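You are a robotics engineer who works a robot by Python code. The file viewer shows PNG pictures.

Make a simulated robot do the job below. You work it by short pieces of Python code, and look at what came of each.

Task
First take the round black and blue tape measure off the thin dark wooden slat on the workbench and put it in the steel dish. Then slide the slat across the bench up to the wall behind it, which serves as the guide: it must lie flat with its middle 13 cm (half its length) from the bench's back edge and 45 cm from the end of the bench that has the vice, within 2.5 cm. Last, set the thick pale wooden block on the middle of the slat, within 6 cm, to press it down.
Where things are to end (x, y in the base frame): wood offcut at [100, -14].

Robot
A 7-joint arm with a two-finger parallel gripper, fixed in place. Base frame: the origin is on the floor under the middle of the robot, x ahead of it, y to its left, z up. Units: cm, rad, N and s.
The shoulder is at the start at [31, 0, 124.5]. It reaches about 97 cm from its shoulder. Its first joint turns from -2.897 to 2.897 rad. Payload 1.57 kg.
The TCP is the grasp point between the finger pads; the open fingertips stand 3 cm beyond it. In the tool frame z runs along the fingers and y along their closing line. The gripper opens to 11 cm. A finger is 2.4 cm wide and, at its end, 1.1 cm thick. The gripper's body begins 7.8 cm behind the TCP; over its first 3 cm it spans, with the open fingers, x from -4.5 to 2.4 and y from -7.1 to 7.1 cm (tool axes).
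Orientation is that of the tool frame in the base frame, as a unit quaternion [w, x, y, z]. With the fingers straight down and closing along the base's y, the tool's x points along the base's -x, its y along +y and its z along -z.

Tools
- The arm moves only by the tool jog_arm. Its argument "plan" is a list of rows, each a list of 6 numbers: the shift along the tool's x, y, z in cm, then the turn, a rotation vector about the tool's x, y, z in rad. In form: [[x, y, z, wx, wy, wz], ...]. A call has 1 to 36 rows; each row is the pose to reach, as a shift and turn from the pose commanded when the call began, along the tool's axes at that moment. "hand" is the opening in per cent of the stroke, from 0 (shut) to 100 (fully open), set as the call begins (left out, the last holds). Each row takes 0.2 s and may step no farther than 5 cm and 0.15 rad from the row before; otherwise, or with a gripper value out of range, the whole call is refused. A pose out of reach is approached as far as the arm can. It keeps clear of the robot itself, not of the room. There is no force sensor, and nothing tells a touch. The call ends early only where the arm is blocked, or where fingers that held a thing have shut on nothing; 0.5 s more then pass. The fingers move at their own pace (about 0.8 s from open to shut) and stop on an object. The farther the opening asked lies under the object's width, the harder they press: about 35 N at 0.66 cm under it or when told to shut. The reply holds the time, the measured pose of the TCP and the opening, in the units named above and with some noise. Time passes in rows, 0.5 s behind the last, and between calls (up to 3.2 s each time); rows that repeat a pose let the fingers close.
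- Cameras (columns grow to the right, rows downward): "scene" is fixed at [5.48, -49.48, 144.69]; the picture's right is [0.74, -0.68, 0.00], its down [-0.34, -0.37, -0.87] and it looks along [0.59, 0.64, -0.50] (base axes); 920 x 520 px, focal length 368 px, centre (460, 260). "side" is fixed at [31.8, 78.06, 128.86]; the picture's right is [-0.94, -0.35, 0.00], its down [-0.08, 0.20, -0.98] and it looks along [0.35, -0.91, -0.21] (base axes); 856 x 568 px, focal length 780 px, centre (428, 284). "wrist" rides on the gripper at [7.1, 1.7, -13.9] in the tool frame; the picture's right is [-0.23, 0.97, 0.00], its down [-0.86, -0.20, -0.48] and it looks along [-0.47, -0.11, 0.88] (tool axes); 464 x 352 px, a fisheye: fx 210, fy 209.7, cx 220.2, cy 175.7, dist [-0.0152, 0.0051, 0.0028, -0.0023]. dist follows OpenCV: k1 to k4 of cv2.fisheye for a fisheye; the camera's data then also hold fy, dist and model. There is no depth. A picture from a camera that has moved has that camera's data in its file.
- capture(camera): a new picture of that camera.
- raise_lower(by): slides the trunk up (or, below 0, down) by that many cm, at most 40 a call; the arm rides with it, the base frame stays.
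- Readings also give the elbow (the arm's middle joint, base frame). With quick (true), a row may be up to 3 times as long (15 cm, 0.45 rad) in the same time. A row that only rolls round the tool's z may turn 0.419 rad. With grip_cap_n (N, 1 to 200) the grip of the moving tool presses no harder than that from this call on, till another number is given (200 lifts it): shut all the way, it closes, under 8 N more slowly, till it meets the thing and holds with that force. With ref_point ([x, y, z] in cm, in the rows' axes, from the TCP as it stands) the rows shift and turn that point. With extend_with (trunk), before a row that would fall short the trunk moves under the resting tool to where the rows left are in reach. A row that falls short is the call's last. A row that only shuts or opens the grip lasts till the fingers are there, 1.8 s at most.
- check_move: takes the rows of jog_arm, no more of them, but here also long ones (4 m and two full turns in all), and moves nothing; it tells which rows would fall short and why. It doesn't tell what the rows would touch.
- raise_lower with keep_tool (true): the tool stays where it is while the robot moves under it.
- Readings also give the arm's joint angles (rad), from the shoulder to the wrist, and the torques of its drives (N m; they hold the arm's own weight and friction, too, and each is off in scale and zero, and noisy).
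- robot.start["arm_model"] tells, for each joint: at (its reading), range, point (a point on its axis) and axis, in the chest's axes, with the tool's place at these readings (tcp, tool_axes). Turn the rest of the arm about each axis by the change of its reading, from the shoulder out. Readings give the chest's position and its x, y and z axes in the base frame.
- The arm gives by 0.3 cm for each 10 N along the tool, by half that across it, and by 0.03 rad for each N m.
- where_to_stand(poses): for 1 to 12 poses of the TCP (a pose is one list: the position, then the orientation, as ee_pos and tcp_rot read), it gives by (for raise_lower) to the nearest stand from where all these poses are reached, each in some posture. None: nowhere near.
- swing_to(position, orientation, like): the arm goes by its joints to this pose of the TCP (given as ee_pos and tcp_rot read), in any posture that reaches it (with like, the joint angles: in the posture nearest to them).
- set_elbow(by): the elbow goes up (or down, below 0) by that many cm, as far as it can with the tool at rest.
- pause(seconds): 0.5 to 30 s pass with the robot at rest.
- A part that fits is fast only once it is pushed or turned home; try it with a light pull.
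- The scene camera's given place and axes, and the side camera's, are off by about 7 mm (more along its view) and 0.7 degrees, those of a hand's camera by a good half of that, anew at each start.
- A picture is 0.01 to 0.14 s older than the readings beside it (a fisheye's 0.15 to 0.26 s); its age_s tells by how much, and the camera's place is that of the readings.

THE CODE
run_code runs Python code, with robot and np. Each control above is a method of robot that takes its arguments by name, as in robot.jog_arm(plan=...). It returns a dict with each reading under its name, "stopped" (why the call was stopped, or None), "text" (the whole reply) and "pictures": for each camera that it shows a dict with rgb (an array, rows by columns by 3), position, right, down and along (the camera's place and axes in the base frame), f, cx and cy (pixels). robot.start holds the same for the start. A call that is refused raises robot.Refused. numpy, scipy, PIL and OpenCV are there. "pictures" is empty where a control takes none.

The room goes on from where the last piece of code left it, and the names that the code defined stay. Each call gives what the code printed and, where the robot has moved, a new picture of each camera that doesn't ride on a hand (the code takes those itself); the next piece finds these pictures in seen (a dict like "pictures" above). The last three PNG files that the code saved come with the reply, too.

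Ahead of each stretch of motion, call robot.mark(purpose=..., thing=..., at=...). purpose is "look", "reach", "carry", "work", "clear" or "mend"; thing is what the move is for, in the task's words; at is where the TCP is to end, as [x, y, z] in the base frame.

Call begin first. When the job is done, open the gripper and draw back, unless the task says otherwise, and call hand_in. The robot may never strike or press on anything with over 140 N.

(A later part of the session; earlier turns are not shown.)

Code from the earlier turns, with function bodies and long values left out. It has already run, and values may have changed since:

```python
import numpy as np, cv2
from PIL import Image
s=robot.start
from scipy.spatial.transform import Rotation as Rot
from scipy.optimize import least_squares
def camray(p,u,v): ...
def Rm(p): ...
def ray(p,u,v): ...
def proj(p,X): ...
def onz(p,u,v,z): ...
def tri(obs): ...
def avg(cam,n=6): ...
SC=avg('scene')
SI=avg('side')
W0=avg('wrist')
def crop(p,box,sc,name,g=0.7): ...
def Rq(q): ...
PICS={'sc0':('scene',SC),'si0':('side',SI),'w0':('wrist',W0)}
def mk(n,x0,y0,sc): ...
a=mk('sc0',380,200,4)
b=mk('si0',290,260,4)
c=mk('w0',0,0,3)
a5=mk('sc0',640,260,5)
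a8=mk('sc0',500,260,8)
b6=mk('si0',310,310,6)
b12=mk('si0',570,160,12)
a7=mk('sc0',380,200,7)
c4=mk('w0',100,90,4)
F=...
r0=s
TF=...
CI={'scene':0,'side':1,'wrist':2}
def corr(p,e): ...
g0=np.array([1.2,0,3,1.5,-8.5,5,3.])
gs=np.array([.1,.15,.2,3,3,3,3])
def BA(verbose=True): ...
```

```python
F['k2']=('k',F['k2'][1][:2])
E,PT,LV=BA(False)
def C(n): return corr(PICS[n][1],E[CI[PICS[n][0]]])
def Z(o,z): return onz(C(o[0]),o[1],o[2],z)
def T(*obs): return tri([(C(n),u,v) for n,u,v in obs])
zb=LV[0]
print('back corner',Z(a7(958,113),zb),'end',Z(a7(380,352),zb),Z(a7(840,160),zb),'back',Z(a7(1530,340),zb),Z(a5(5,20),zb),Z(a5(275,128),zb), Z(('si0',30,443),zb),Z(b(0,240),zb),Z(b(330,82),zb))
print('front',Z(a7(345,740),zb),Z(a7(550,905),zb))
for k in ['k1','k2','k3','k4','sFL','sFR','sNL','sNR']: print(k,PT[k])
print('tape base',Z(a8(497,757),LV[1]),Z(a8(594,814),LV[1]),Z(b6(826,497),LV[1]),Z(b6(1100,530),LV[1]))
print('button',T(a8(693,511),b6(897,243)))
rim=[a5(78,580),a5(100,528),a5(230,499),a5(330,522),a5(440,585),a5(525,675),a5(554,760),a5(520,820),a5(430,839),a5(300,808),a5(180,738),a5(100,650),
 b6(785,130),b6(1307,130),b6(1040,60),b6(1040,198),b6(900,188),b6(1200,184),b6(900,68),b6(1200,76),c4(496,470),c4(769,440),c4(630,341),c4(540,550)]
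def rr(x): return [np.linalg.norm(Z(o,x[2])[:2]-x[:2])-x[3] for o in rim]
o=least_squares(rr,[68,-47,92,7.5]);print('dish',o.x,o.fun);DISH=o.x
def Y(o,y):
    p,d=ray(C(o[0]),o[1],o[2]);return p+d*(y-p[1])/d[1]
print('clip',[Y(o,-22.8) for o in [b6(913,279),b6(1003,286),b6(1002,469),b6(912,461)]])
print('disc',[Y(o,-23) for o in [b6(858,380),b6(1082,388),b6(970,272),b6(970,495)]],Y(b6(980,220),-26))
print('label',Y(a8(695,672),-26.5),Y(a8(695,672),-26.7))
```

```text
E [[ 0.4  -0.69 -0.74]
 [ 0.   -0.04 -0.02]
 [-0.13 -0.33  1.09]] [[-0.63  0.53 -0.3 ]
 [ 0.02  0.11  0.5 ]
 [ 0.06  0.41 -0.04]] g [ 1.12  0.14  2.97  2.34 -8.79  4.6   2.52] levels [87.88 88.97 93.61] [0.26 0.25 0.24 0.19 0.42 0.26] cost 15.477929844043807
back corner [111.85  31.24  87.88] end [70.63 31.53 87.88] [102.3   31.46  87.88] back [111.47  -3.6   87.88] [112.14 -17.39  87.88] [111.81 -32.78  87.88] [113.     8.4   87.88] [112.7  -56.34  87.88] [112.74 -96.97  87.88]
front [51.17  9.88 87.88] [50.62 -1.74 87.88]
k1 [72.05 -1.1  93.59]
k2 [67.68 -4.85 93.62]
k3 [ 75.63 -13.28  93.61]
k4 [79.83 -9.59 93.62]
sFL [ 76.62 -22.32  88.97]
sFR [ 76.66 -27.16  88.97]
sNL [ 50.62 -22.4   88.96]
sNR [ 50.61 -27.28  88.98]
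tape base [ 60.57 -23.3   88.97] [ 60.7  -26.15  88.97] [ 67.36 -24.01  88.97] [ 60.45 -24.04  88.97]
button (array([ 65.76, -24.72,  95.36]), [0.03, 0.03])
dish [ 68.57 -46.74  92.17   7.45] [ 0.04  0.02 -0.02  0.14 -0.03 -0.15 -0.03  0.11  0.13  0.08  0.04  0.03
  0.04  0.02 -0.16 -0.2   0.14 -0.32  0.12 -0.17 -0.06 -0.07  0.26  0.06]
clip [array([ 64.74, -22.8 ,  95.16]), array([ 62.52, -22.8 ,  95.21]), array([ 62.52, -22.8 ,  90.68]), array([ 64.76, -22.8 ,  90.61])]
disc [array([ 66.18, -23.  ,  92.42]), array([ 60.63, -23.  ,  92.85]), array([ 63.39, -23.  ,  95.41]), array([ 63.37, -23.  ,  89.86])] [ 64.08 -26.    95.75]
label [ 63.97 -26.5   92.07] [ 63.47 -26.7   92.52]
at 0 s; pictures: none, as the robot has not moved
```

```python
from scipy.interpolate import BSpline
R0=np.diag([-1.,1,-1])
def Ry(yaw): return Rot.from_euler('z',yaw,degrees=True).as_matrix()@R0
CMD=np.array([47.79,-50.48,114.4,0.])
def rows_of(P,frm=None):
    f=CMD if frm is None else frm; R=Ry(f[3])
    return [list(map(float,np.r_[R.T@(np.array(p[:3])-f[:3]),0,0,-np.radians(p[3]-f[3])])) for p in P]
def path(ctrl,v=4.0,w=7.5,nmin=2):
    c=np.array([CMD]+[np.array(x,float) for x in ctrl]);n=len(c);k=min(2,n-1)
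    sp=BSpline(np.r_[np.zeros(k),np.linspace(0,1,n-k+1),np.ones(k)],c,k)
    D=sp(np.linspace(0,1,600));d=np.diff(D,axis=0)
    S=np.r_[0,np.cumsum(np.maximum(np.linalg.norm(d[:,:3],axis=1)/v,np.abs(d[:,3])/w))]
    N=nmin
    while True:
        i=np.arange(N);pr=np.minimum(1,np.minimum((i+1)/2.5,(N-i-.3)/3.))
        if pr.sum()>=S[-1]: break
        N+=1
    t=np.cumsum(pr)/pr.sum()*S[-1]
    return np.stack([np.interp(t,S,D[:,j]) for j in range(4)],1)
def show(r): print({k:r[k] for k in ['stopped','clock','ee_pos','tcp_rot','finger_gap','joint angles','joint torques','elbow','chest position']})
def go(ctrl,v=4.0,w=7.5,**kw):
    global CMD,last
    P=path(ctrl,v,w);last=robot.jog_arm(plan=rows_of(P),**kw);CMD=P[-1].copy();print(len(P),'rows to',CMD);show(last);return last
def grip(h,**kw):
    global last
    last=robot.jog_arm(plan=[[0]*6],hand=h,**kw);show(last);return last
base=[(63.7,-24.7,103,0),(63.7,-24.7,93.5,0),(63.7,-24.7,101,0),(68.6,-46.7,101,0),(68.6,-46.7,92.7,0),(68.6,-46.7,101,0),(55,-27,98,72),(55,-27,91.2,72),(91,-16,91.2,72),(91,-16,101,72)]
for tail in ([(73.8,-7.2,101,-47),(73.8,-7.2,92,-47),(73.8,-7.2,98,-47),(100,-14,98,0),(100,-14,93,0)],[(73.8,-7.2,101,133),(73.8,-7.2,92,133),(73.8,-7.2,98,133),(100,-14,98,179),(100,-14,93,179)]):
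    print(robot.check_move(plan=rows_of(base+tail))['text'])
```

```text
every row is in reach
every row is in reach
at 0 s; pictures: scene, side
```

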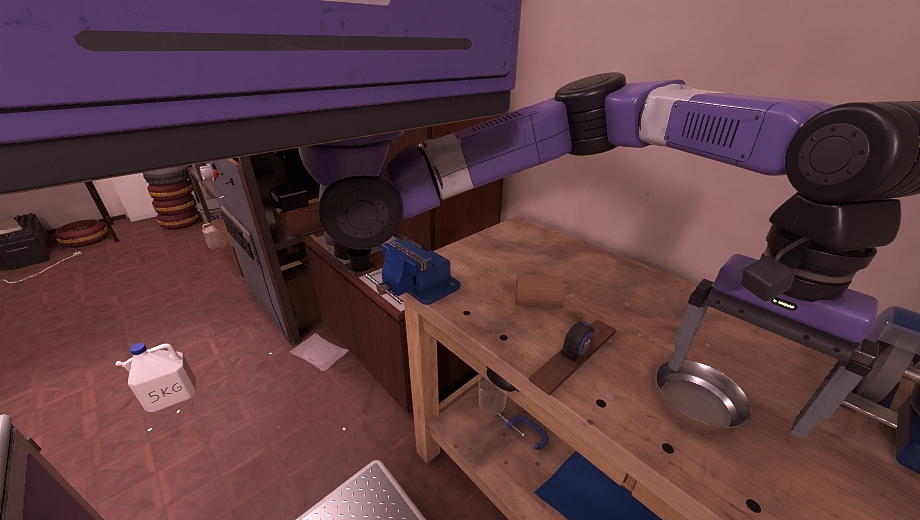

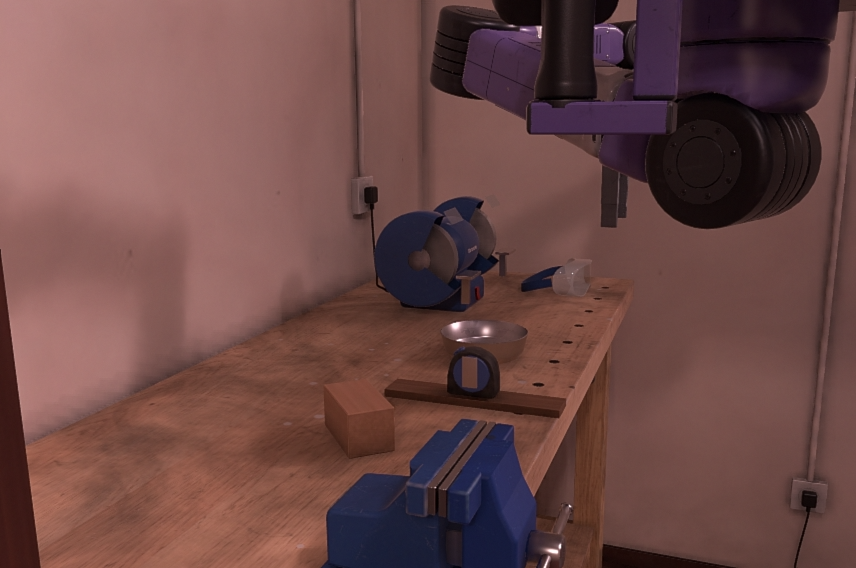

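```python
robot.mark(purpose='reach',thing='round black and blue tape measure',at=[63.7,-24.7,93.6])
r1=go([(63.7,-24.7,109,0),(63.7,-24.7,101,0)],hand=65)
W1=avg('wrist');SC1=avg('scene');SI1=avg('side')
PICS.update(w1=('wrist',W1),sc1=('scene',SC1),si1=('side',SI1))
crop(W1,(60,20,464,280),4,'a.png')
crop(SC1,(520,260,660,400),8,'b.png')
crop(SI1,(400,280,560,420),8,'c.png')
```

```text
11 rows to [ 63.7 -24.7 101.    0. ]
{'stopped': None, 'clock': 3.2, 'ee_pos': [63.68, -24.76, 101.07], 'tcp_rot': [-0.001, 0.0, 1.0, 0.0], 'finger_gap': 7.19, 'joint angles': [-0.333, 1.674, 1.609, 2.154, 1.504, 1.482, 1.326], 'joint torques': [-1.32, 18.4, -10.18, 0.54, -0.23, -0.02, 0.1], 'elbow': [67.91, 8.84, 128.55], 'chest position': [31.1, 0.01, 124.4]}
at 3 s; pictures: scene, side, a.png, b.png, c.png
```

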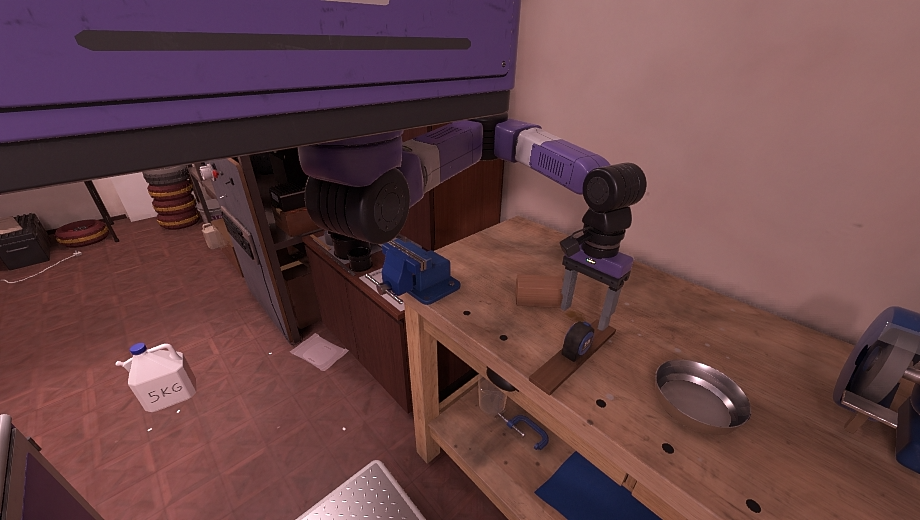

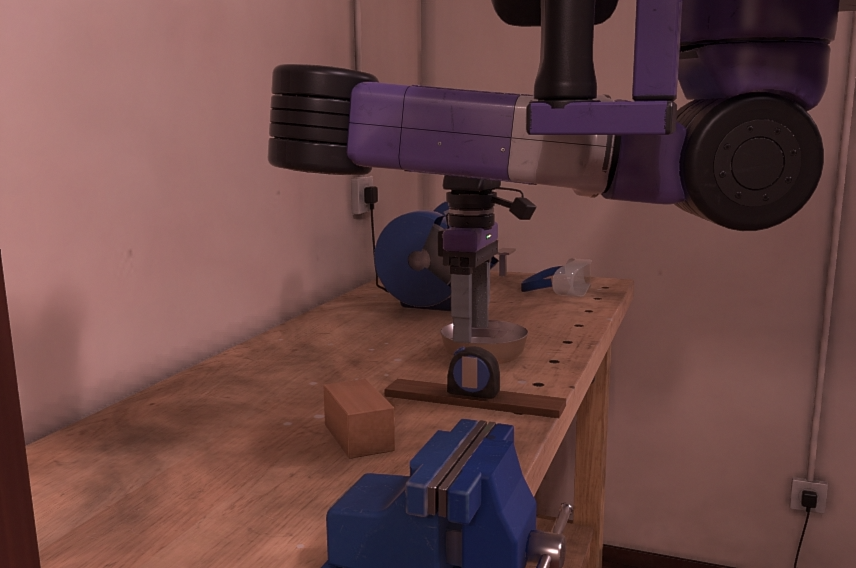

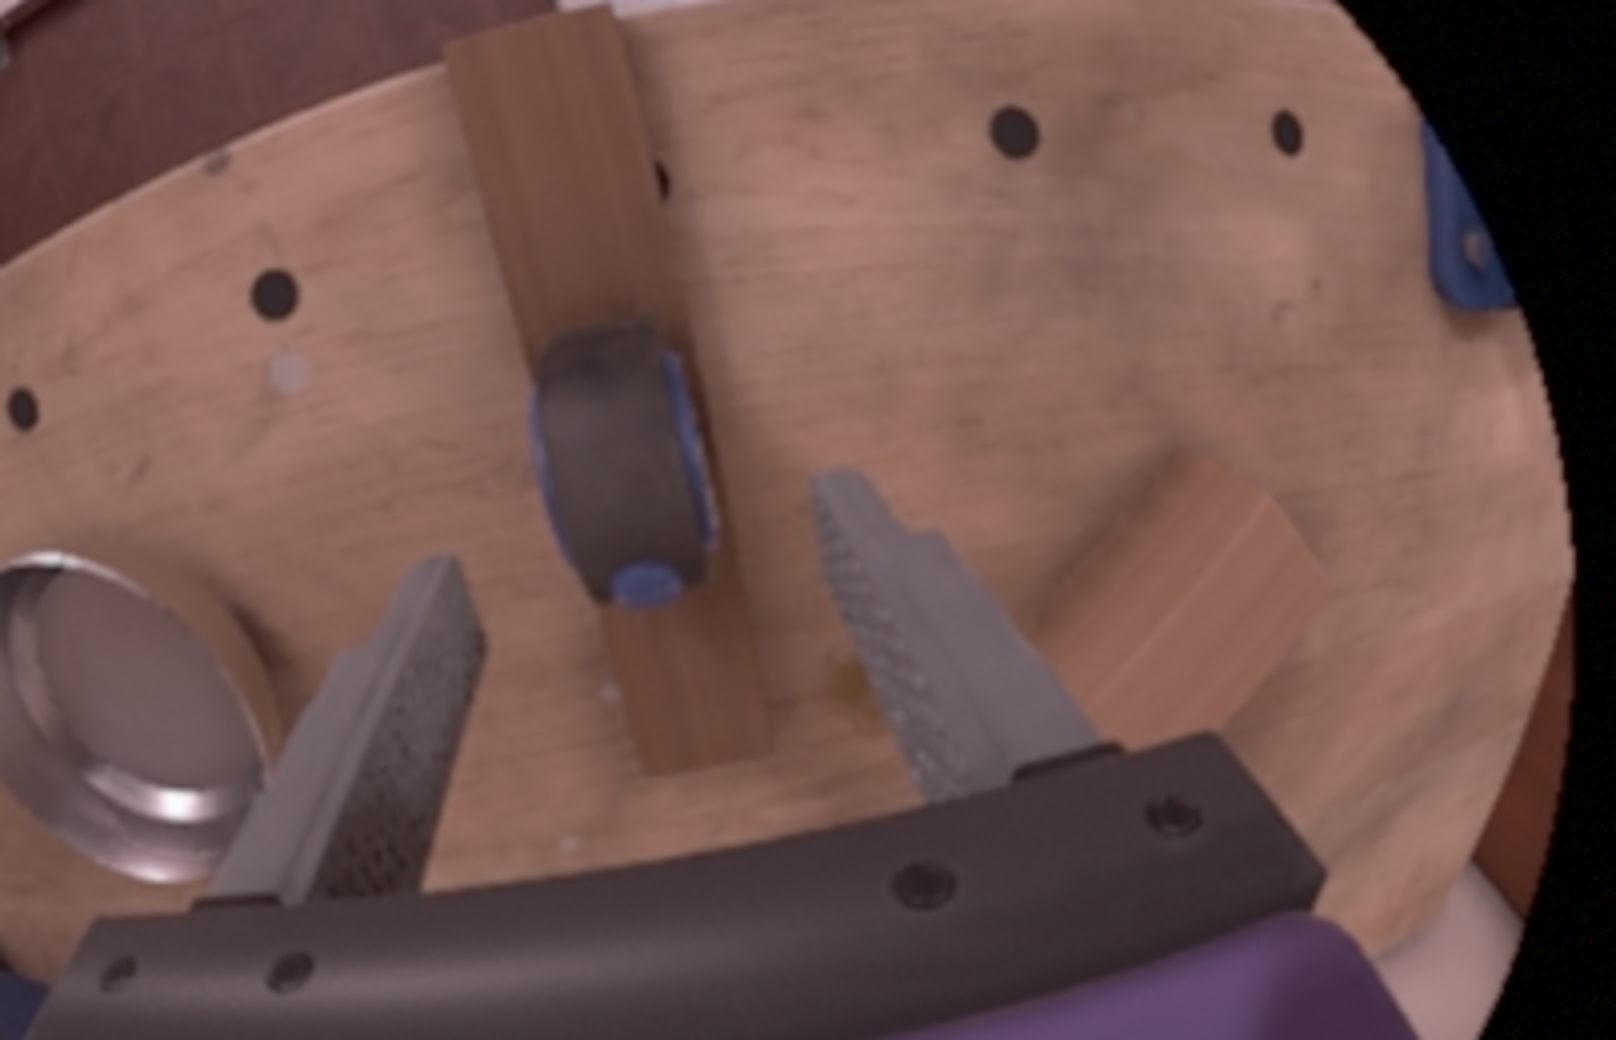

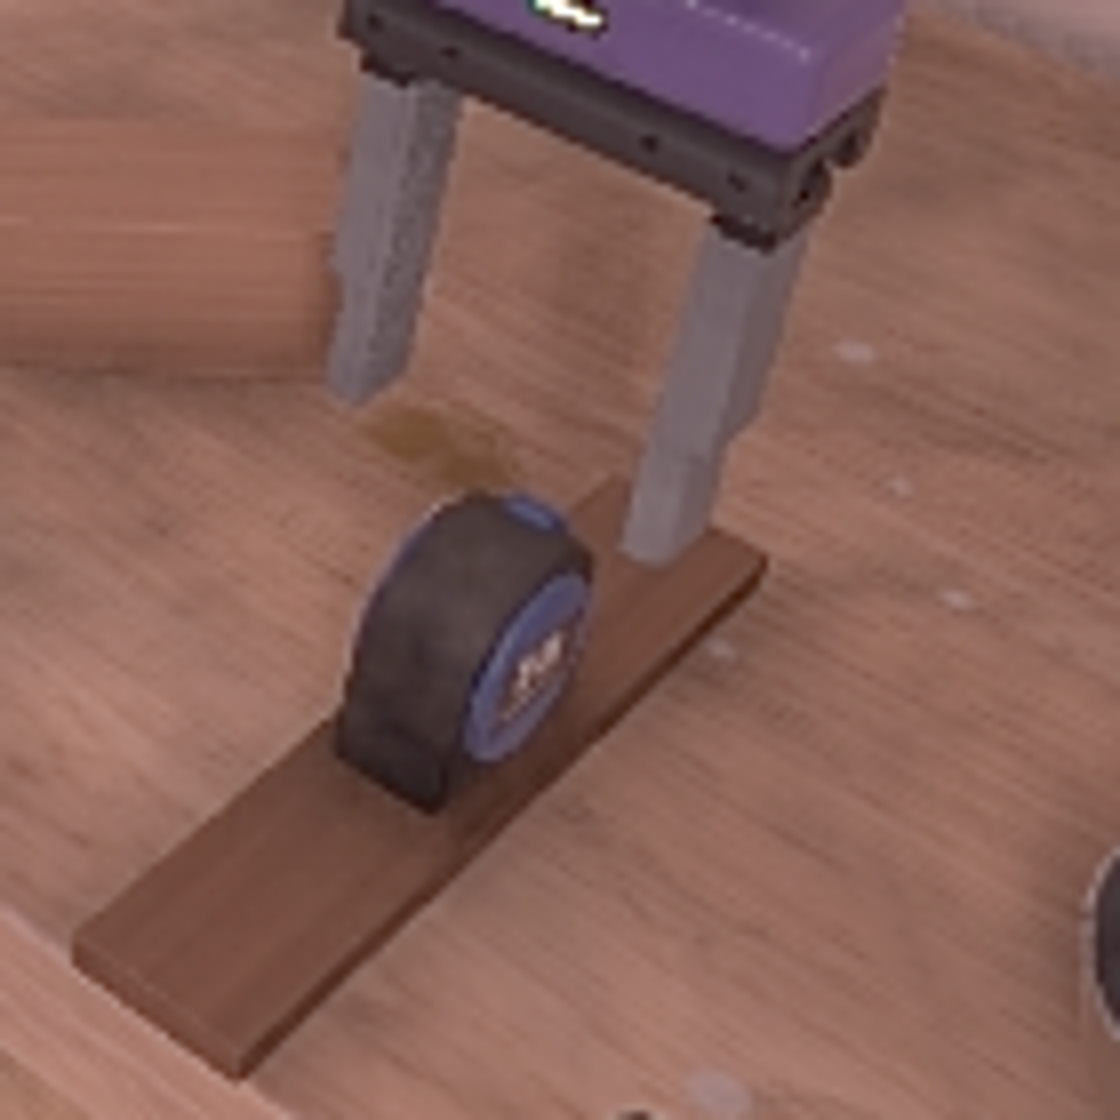

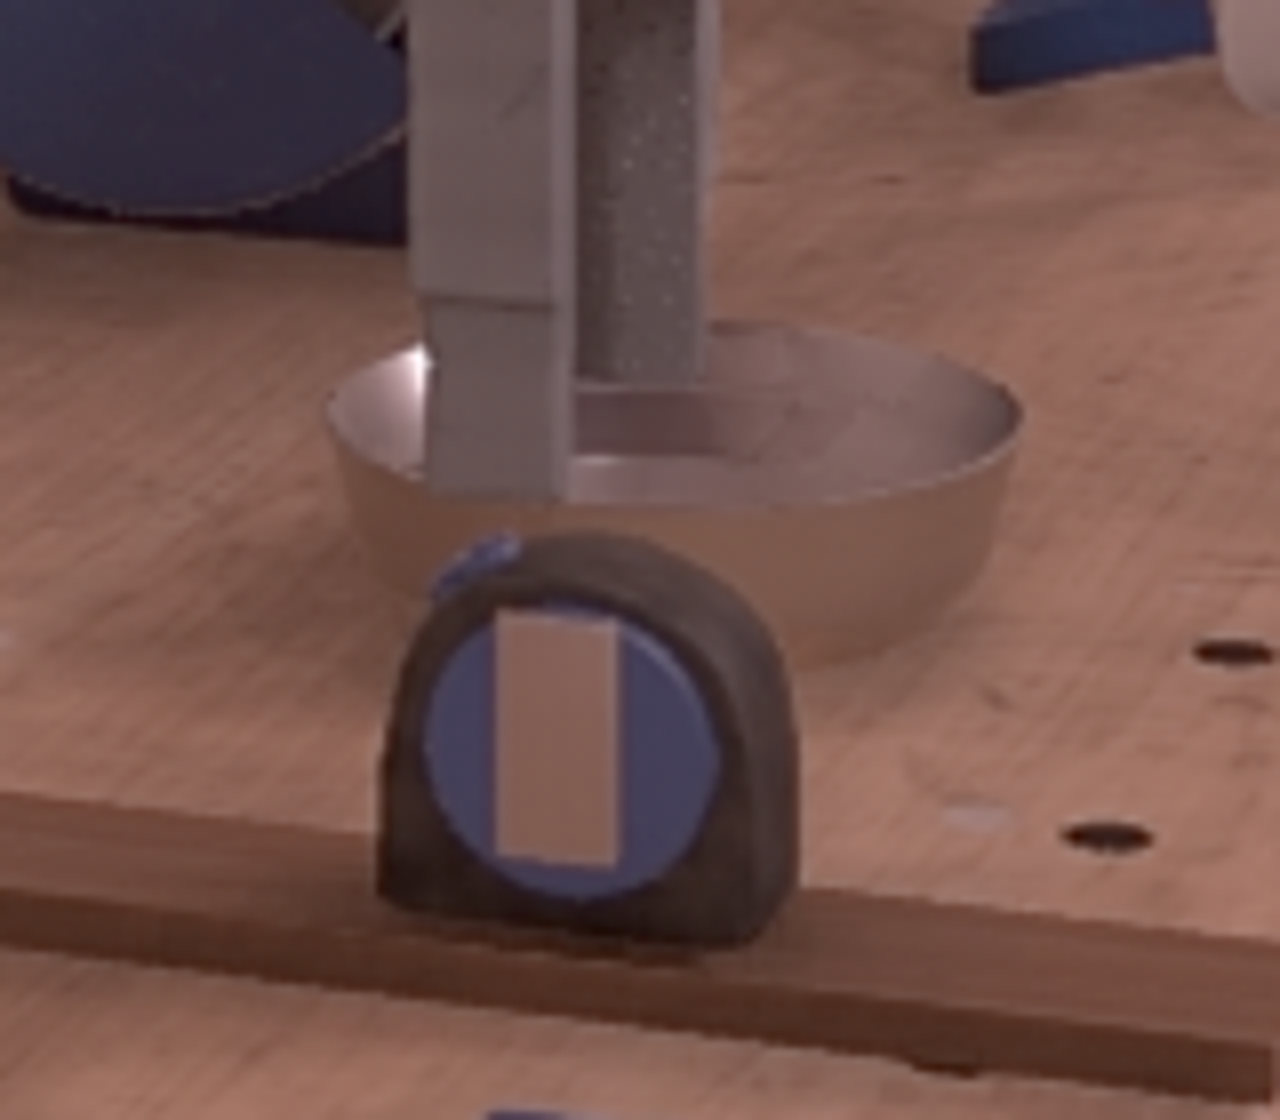

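```python
d=mk('w1',60,20,4);e=mk('sc1',520,260,8);f=mk('si1',400,280,8)
for k,o in dict(h1=d(1288,132),h2=d(1015,132),h4=d(275,294),h5=d(23,409),spot=d(216,162),spot2=d(288,372),sNL=d(610,4),sNR=d(443,45),sFL=d(774,754),sFR=d(645,777),spot5=d(570,845),k1=d(1333,590),k2=d(1269,496)).items(): F[k][1].append(o)
F['spot10']=('b',[d(609,692),e(718,650)]);F['button']=('-',[d(646,586),a8(693,511),b6(897,243)])
TF+=[(lambda g,gap:(g[0],gap/2+g[1],g[2]),r1,[e(358,408),d(812,478)]),
(lambda g,gap:(g[0],-gap/2-g[1],g[2]),r1,[e(621,549),d(455,554),f(700,382)]),
(lambda g,gap:(g[0],gap/2+g[1]+1.1,g[2]),r1,[f(553,501)]),
(lambda g,gap:(-g[0],gap/2+g[1]+1.1,g[2]),r1,[f(427,492)]),
(lambda g,gap:(g[3],g[5],g[4]),r1,[e(376,20)]),
(lambda g,gap:(g[3],g[6],g[4]),r1,[e(450,52)]),
(lambda g,gap:(g[3],-g[6],g[4]),r1,[e(650,143)]),
(lambda g,gap:(g[3],-g[5],g[4]),r1,[e(738,181)])]
E,PT,LV=BA()
print('tape sides',Z(d(538,470),94),Z(d(703,470),94.5))
o=least_squares(rr,[68,-47,92,7.5]);print('dish',o.x)
```

```text
h1 [56.03  1.07 88.01] [-0.43 -0.11 -0.15 -0.03 -0.24  0.19]
h2 [ 56.08 -10.96  88.01] [-0.49 -0.08 -0.19  0.07 -0.16  0.14]
h4 [ 56.16 -34.95  88.02] [-0.08  0.11  0.11  0.2   0.01  0.15  0.01  0.1 ]
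h5 [ 56.23 -46.95  88.02] [-0.11  0.13 -0.11  0.16 -0.15 -0.08  0.06  0.1 ]
h6 [ 56.28 -58.97  88.01] [-0.19  0.19 -0.12  0.06 -0.11  0.19]
h7 [ 56.29 -70.98  88.01] [ 0.11 -0.02  0.06  0.12]
h8 [ 56.36 -83.    88.01] [-0.12  0.2  -0.13 -0.08]
h9 [ 56.43 -94.99  88.01] [-0.14  0.13 -0.14 -0.12]
h10 [  56.44 -106.88   88.01] [-0.2   0.16 -0.21 -0.18]
sFL [ 76.35 -22.5   89.11] [-0.1  -0.01 -0.41 -0.08 -0.29 -0.42]
sFR [ 76.36 -27.37  89.1 ] [ 0.18 -0.07  0.04 -0.07  0.11 -0.1 ]
sNL [ 50.53 -22.57  89.08] [ 0.36 -0.3  -0.04  0.06  0.58 -0.13 -0.22 -0.15]
sNR [ 50.49 -27.42  89.11] [ 0.08 -0.27  0.2   0.41  0.16 -0.19 -0.15  0.26]
k1 [71.69 -1.38 93.68] [-0.79 -0.25 -0.05 -0.32 -0.34  0.03]
k2 [67.45 -5.25 93.69] [ 0.38  0.18 -0.12 -0.    0.15 -0.2 ]
k3 [ 75.31 -13.56  93.69] [-0.17  0.27 -0.1  -0.19]
k4 [79.46 -9.89 93.7 ] [-0.01  0.39 -0.09  0.09]
kb2 [67.54 -5.5  88.01] [ 0.01  0.21 -0.05  0.08]
spot [ 51.15 -35.65  88.01] [ 0.18  0.05  0.01 -0.02  0.12 -0.13  0.09  0.01]
spot2 [ 58.78 -35.35  88.  ] [ 0.14 -0.18  0.28 -0.11  0.14  0.05]
spot3 [ 81.74 -12.32  88.01] [ 0.07 -0.19  0.06  0.05]
spot4 [ 89.09 -24.02  88.  ] [-0.05 -0.06  0.02 -0.12]
spot5 [ 83.5  -28.25  87.98] [ 0.25  0.63  1.27 -0.22 22.83 10.05]
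spot6 [ 87.98 -43.15  88.01] [-0.03  0.02 -0.01 -0.06]
spot7 [ 86.95 -47.44  88.  ] [ 0.06 -0.17  0.09  0.06]
spot8 [ 80.01 -31.45  88.  ] [ 0.05 -0.29  0.12 -0.04]
spot9 [ 51.45 -77.94  87.99] [-0.18 -0.64  0.06 -0.33]
spot10 [ 72.98 -27.94  88.01] [ 0.21 -0.26  0.47 -0.05]
button [ 65.57 -24.98  95.42] [ 0.19 -0.07  0.39  0.06  0.1  -0.03]
tool [-0.29 -0.91 -0.04  0.15]
tool [ 0.04 -0.74  0.22 -0.03 -0.23 -0.72]
tool [0.33 0.49]
tool [0.33 0.17]
tool [-0.29 -0.44]
tool [ 0.54 -0.22]
tool [ 0.1  -0.08 -0.02  0.59]
tool [ 0.17 -0.16  0.11  0.23]
tool [ 0.01  0.19 -0.   -0.27]
tool [ 0.05  0.31 -0.14 -0.33]
tool [-0.1  -0.08 -1.09 -0.92]
tool [-0.06  0.15 -0.68 -0.8  -0.76  0.14]
tool [-0.19  1.16]
tool [0.18 0.79]
tool [-0.41  0.21]
tool [-0.05  0.48]
tool [-0.22  0.16]
tool [-0.25  0.29]
E [[ 0.57 -0.69 -0.52]
 [ 0.45  0.06  1.08]
 [-0.14 -0.34  1.18]] [[-0.75  0.51 -0.3 ]
 [ 0.07  0.04  0.46]
 [ 0.09  0.44 -0.22]] g [ 1.1   0.11  2.94  2.33 -8.74  4.57  2.5 ] levels [88.01 89.1  93.69] [0.19 0.19 0.19 0.09 0.12 0.19] cost 154.79482713705056
tape sides [ 62.51 -27.04  94.  ] [ 63.27 -23.06  94.5 ]
dish [ 68.37 -46.78  92.27   7.4 ]
at 3 s; pictures: none, as the robot has not moved
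```

```python
F['spot5'][1].pop();F['spot8'][1].append(d(570,845))
robot.mark(purpose='reach',thing='round black and blue tape measure',at=[63.5,-24.95,93.7])
go([(63.5,-24.92,98,0),(63.5,-24.92,93.7,0)],v=3)
r2=grip(0,grip_cap_n=25)
W2=avg('wrist',3);crop(W2,(0,0,464,352),3,'a.png')
```

```text
5 rows to [ 63.5  -24.92  93.7    0.  ]
{'stopped': None, 'clock': 4.8, 'ee_pos': [63.44, -24.88, 93.98], 'tcp_rot': [-0.001, 0.0, 1.0, 0.0], 'finger_gap': 7.19, 'joint angles': [-0.314, 1.578, 1.758, 2.145, 1.665, 1.41, 1.306], 'joint torques': [-1.4, 17.62, -10.22, 0.62, -0.13, -0.21, 0.16], 'elbow': [68.38, 8.26, 123.98], 'chest position': [31.1, 0.0, 124.4]}
{'stopped': None, 'clock': 7.1, 'ee_pos': [63.39, -24.84, 93.97], 'tcp_rot': [-0.002, 0.0, 1.0, 0.0], 'finger_gap': 3.18, 'joint angles': [-0.316, 1.578, 1.758, 2.145, 1.663, 1.41, 1.306], 'joint torques': [-0.8, 18.19, -9.82, 1.38, -0.16, -0.34, 0.2], 'elbow': [68.38, 8.26, 123.98], 'chest position': [31.1, 0.01, 124.4]}
at 7 s; pictures: scene, side, a.png
```

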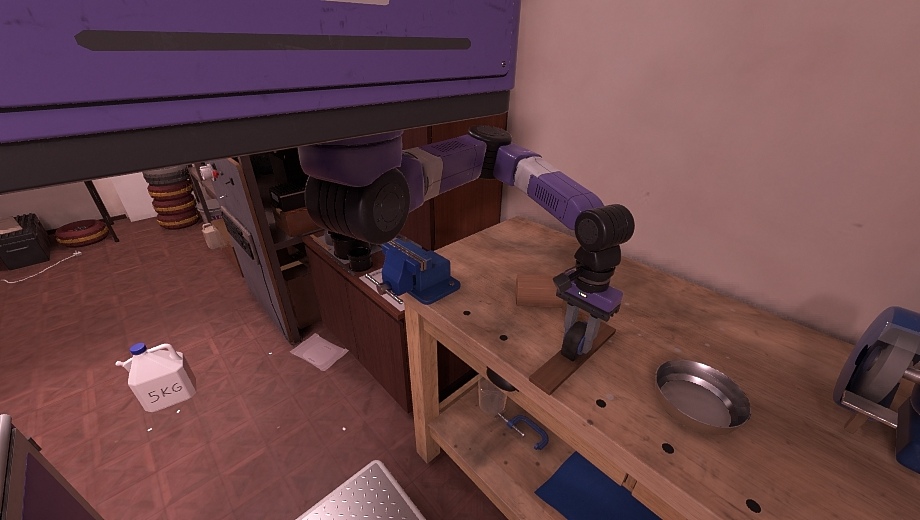

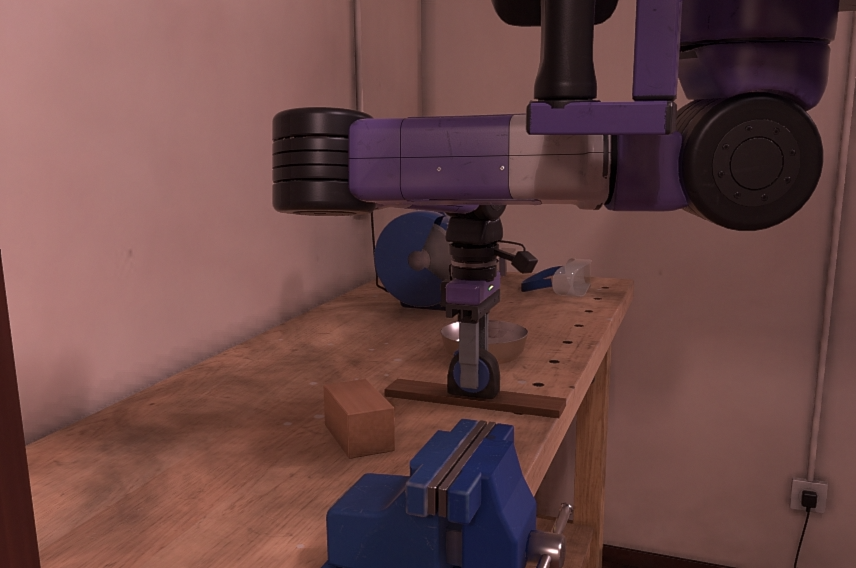

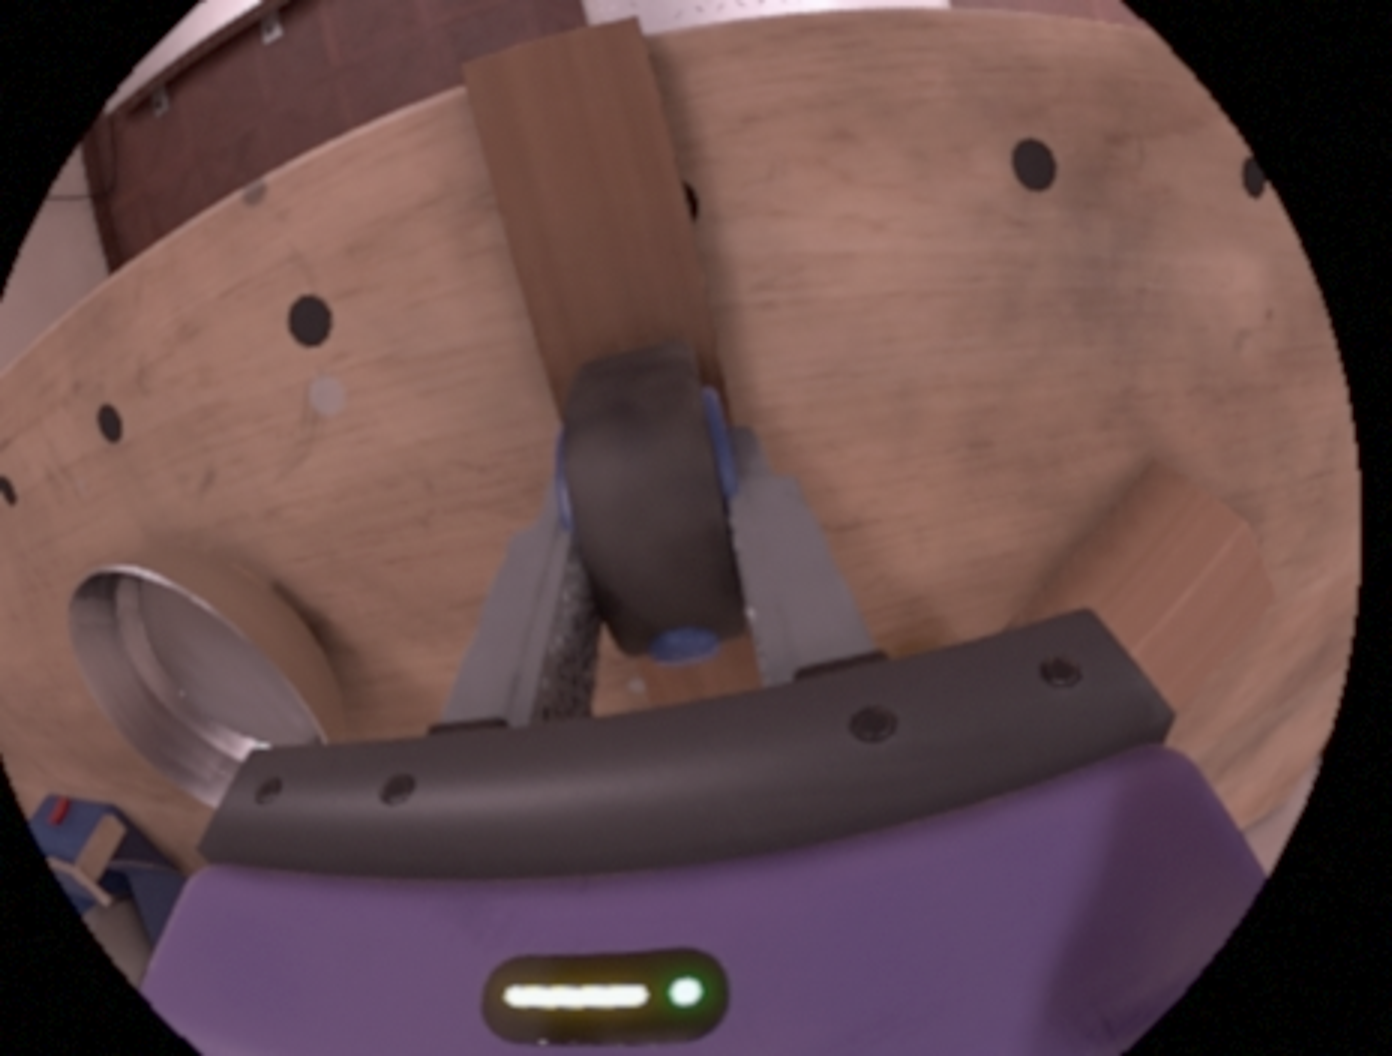

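```python
PICS['w2']=('wrist',W2);d2=mk('w2',0,0,3)
for k,o in dict(h2=d2(1034,164),h4=d2(310,321),h5=d2(110,423),spot=d2(255,194),spot2=d2(326,396),spot10=d2(636,686),sNL=d2(638,16),sNR=d2(462,66),k1=d2(1277,596),k2=d2(1245,522)).items(): F[k][1].append(o)
E,PT,LV=BA(False)
print('grinder switch',T(b(752,135),d2(62,810)),'base',Z(b(695,207),88),Z(b(445,187),88))
for k in ['sFL','sFR','sNL','sNR','k1','k2','k3','k4']: print(k,PT[k])
o=least_squares(rr,[68,-47,92,7.5]);print('dish',o.x)
ctrl=[(63.5,-24.92,101.5,0),(66,-36,101.5,0),(68.4,-46.8,101.5,0),(68.4,-46.8,97,0),(68.4,-46.8,92.9,0)]
print(path(ctrl,3.2))
```

```text
E [[ 0.39 -0.62 -0.53]
 [ 0.52  0.05  0.67]
 [-0.12 -0.37  1.17]] [[-0.74  0.64 -0.42]
 [ 0.08 -0.03  0.5 ]
 [-0.03  0.31 -0.25]] g [ 1.1   0.11  2.93  2.33 -8.72  4.59  2.52] levels [87.96 89.03 93.63] [0.19 0.19 0.19 0.09 0.12 0.19] cost 40.138719306682745
grinder switch (array([ 79.38, -78.77,  90.96]), [0.05, 0.05]) base [ 81.1  -74.17  88.  ] [ 95.26 -73.99  88.  ]
sFL [ 76.46 -22.54  89.04]
sFR [ 76.48 -27.43  89.03]
sNL [ 50.55 -22.62  89.02]
sNR [ 50.55 -27.51  89.04]
k1 [71.81 -1.39 93.63]
k2 [67.54 -5.3  93.62]
k3 [ 75.43 -13.58  93.63]
k4 [79.61 -9.91 93.65]
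dish [ 68.47 -46.85  92.24   7.42]
[[ 63.51 -24.95  94.88   0.  ]
 [ 63.58 -25.29  97.21   0.  ]
 [ 63.86 -26.53  99.84   0.  ]
 [ 64.41 -28.95 101.33   0.  ]
 [ 65.06 -31.82 101.5    0.  ]
 [ 65.7  -34.7  101.5    0.  ]
 [ 66.35 -37.57 101.5    0.  ]
 [ 66.99 -40.45 101.5    0.  ]
 [ 67.63 -43.33 101.41   0.  ]
 [ 68.24 -46.07 100.6    0.  ]
 [ 68.4  -46.8   97.91   0.  ]
 [ 68.4  -46.8   95.26   0.  ]
 [ 68.4  -46.8   93.59   0.  ]
 [ 68.4  -46.8   92.9    0.  ]]
at 7 s; pictures: none, as the robot has not moved
```

```python
robot.mark(purpose='carry',thing='round black and blue tape measure',at=[68.4,-46.8,92.9])
r3=go(ctrl,3.2)
W3=avg('wrist',3);SC3=avg('scene',3);SI3=avg('side',3)
crop(W3,(0,0,464,352),3,'a.png');crop(SC3,(630,310,790,450),7,'b.png');crop(SI3,(400,280,580,430),7,'c.png')
```

```text
14 rows to [ 68.4 -46.8  92.9   0. ]
{'stopped': None, 'clock': 10.2, 'ee_pos': [68.35, -46.94, 93.03], 'tcp_rot': [-0.002, 0.0, 1.0, -0.001], 'finger_gap': 3.19, 'joint angles': [0.253, 1.543, 1.724, 1.389, 1.567, 1.412, 1.497], 'joint torques': [-1.22, 23.22, -9.78, 0.56, 0.03, 0.0, 0.15], 'elbow': [67.1, -13.19, 123.05], 'chest position': [31.12, -0.14, 124.49]}
at 10 s; pictures: scene, side, a.png, b.png, c.png
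```

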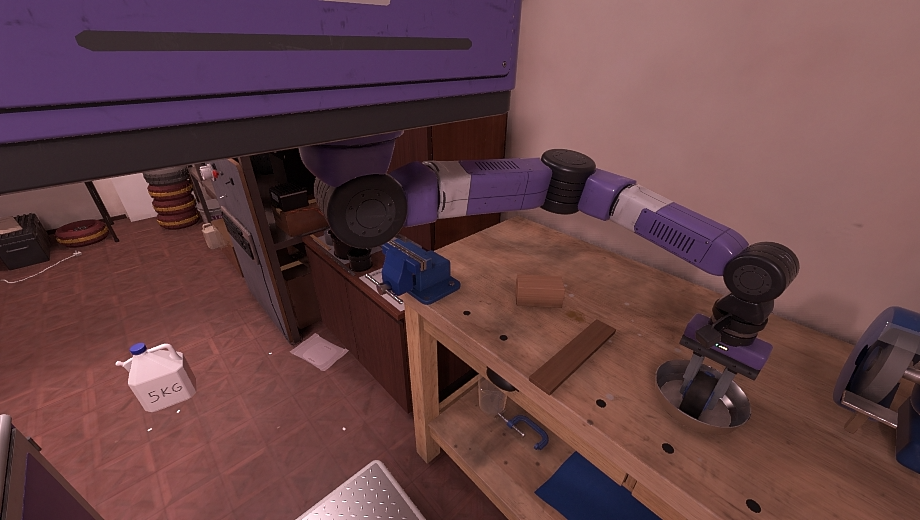

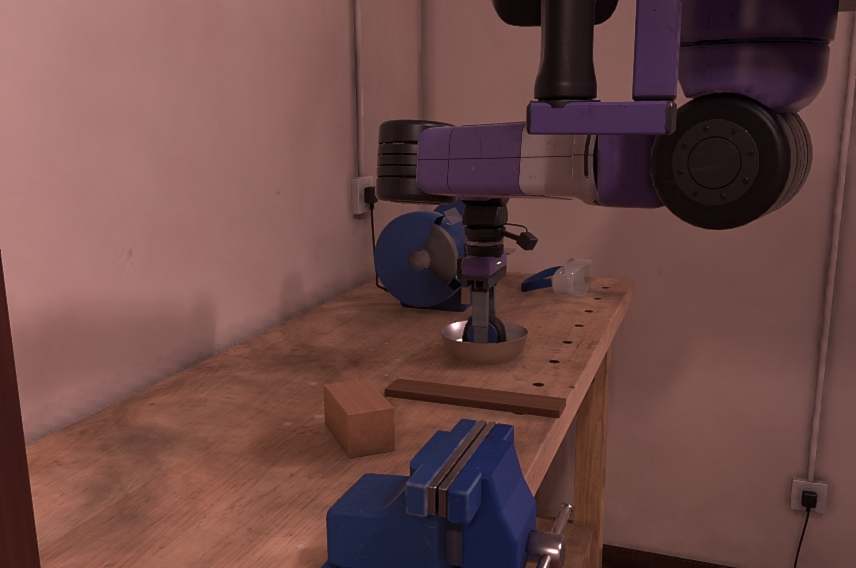

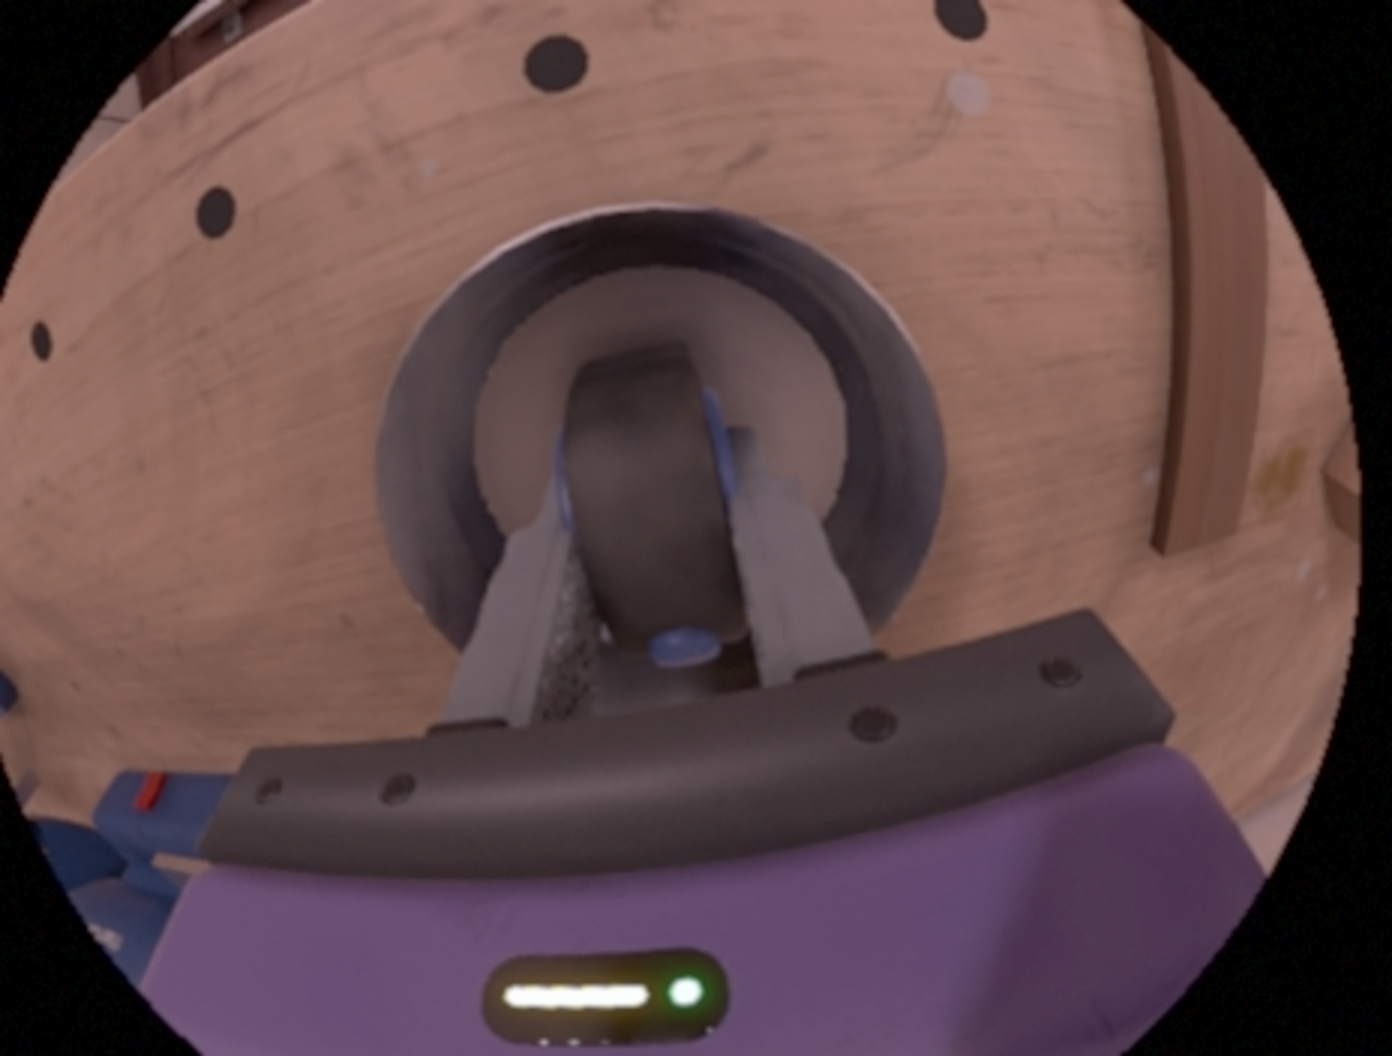

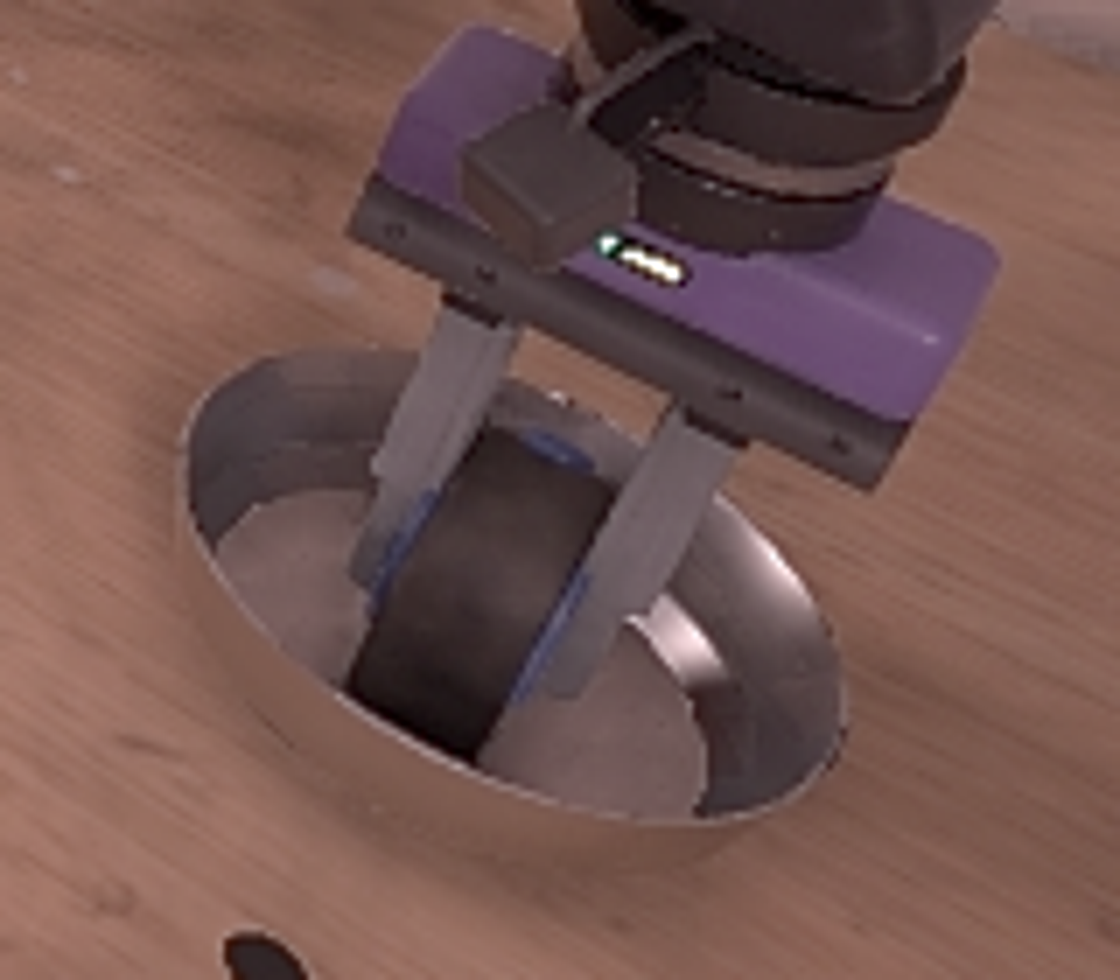

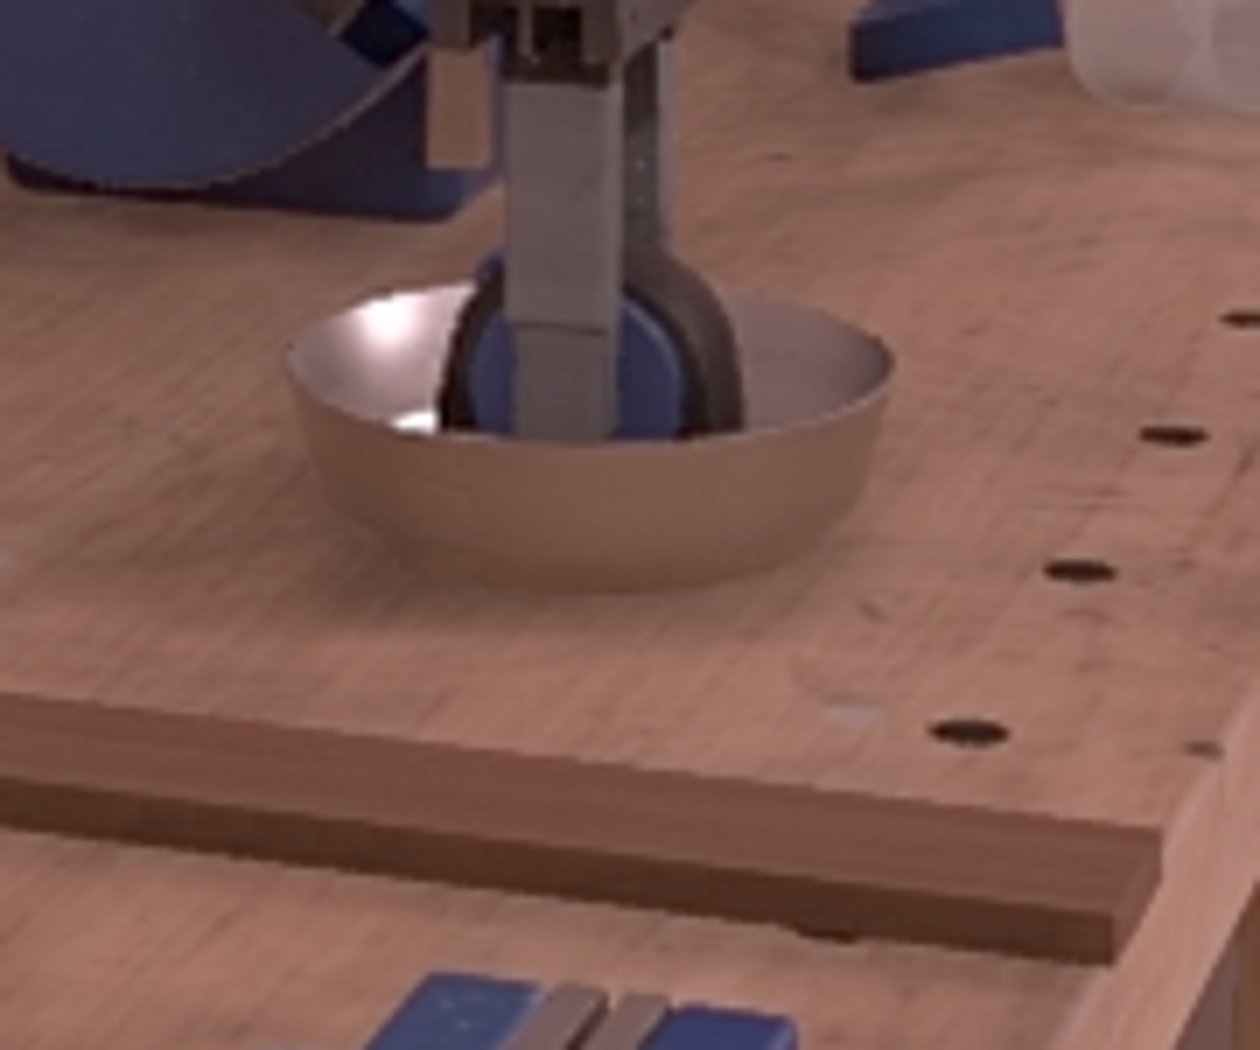

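```python
def release(h,ctrl,v=3.5,w=7.5):
    global CMD,last
    P=np.vstack([[CMD]*3,path(ctrl,v,w)]);last=robot.jog_arm(plan=rows_of(P),hand=h);CMD=P[-1].copy();show(last);return last
robot.mark(purpose='clear',thing='round black and blue tape measure',at=[68.4,-46.8,100.5])
r=release(58,[(68.4,-46.8,100.5,0)])
assert r['stopped'] is None and r['finger_gap']>5.5
robot.mark(purpose='reach',thing='thin dark wooden slat',at=[54.8,-28.4,91.35])
r4=go([(54.8,-28.4,101.5,80),(54.8,-28.4,95,80),(54.8,-28.4,91.35,80)],v=3.5,w=8.2,hand=100)
W4=avg('wrist',4);SC4=avg('scene',4);SI4=avg('side',4)
crop(W4,(0,0,464,352),3,'a.png');crop(SC4,(490,300,650,440),7,'b.png');crop(SI4,(460,320,620,440),8,'c.png')
```

```text
{'stopped': None, 'clock': 12.9, 'ee_pos': [68.51, -46.81, 100.61], 'tcp_rot': [-0.003, 0.0, 1.0, -0.001], 'finger_gap': 6.37, 'joint angles': [0.241, 1.644, 1.651, 1.408, 1.482, 1.503, 1.497], 'joint torques': [-1.44, 24.21, -10.82, 0.4, -0.21, -0.08, 0.15], 'elbow': [67.2, -12.75, 126.91], 'chest position': [31.13, -0.13, 124.47]}
14 rows to [ 54.8  -28.4   91.35  80.  ]
{'stopped': None, 'clock': 16.2, 'ee_pos': [54.49, -28.24, 91.49], 'tcp_rot': [0.001, -0.642, 0.767, 0.0], 'finger_gap': 10.96, 'joint angles': [-0.127, 1.588, 1.85, 2.262, 1.742, 1.347, -0.403], 'joint torques': [-1.59, 17.09, -9.23, 1.57, -0.07, -0.23, 0.11], 'elbow': [69.14, 1.25, 124.29], 'chest position': [31.07, -0.01, 124.35]}
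at 16 s; pictures: scene, side, a.png, b.png, c.png
```

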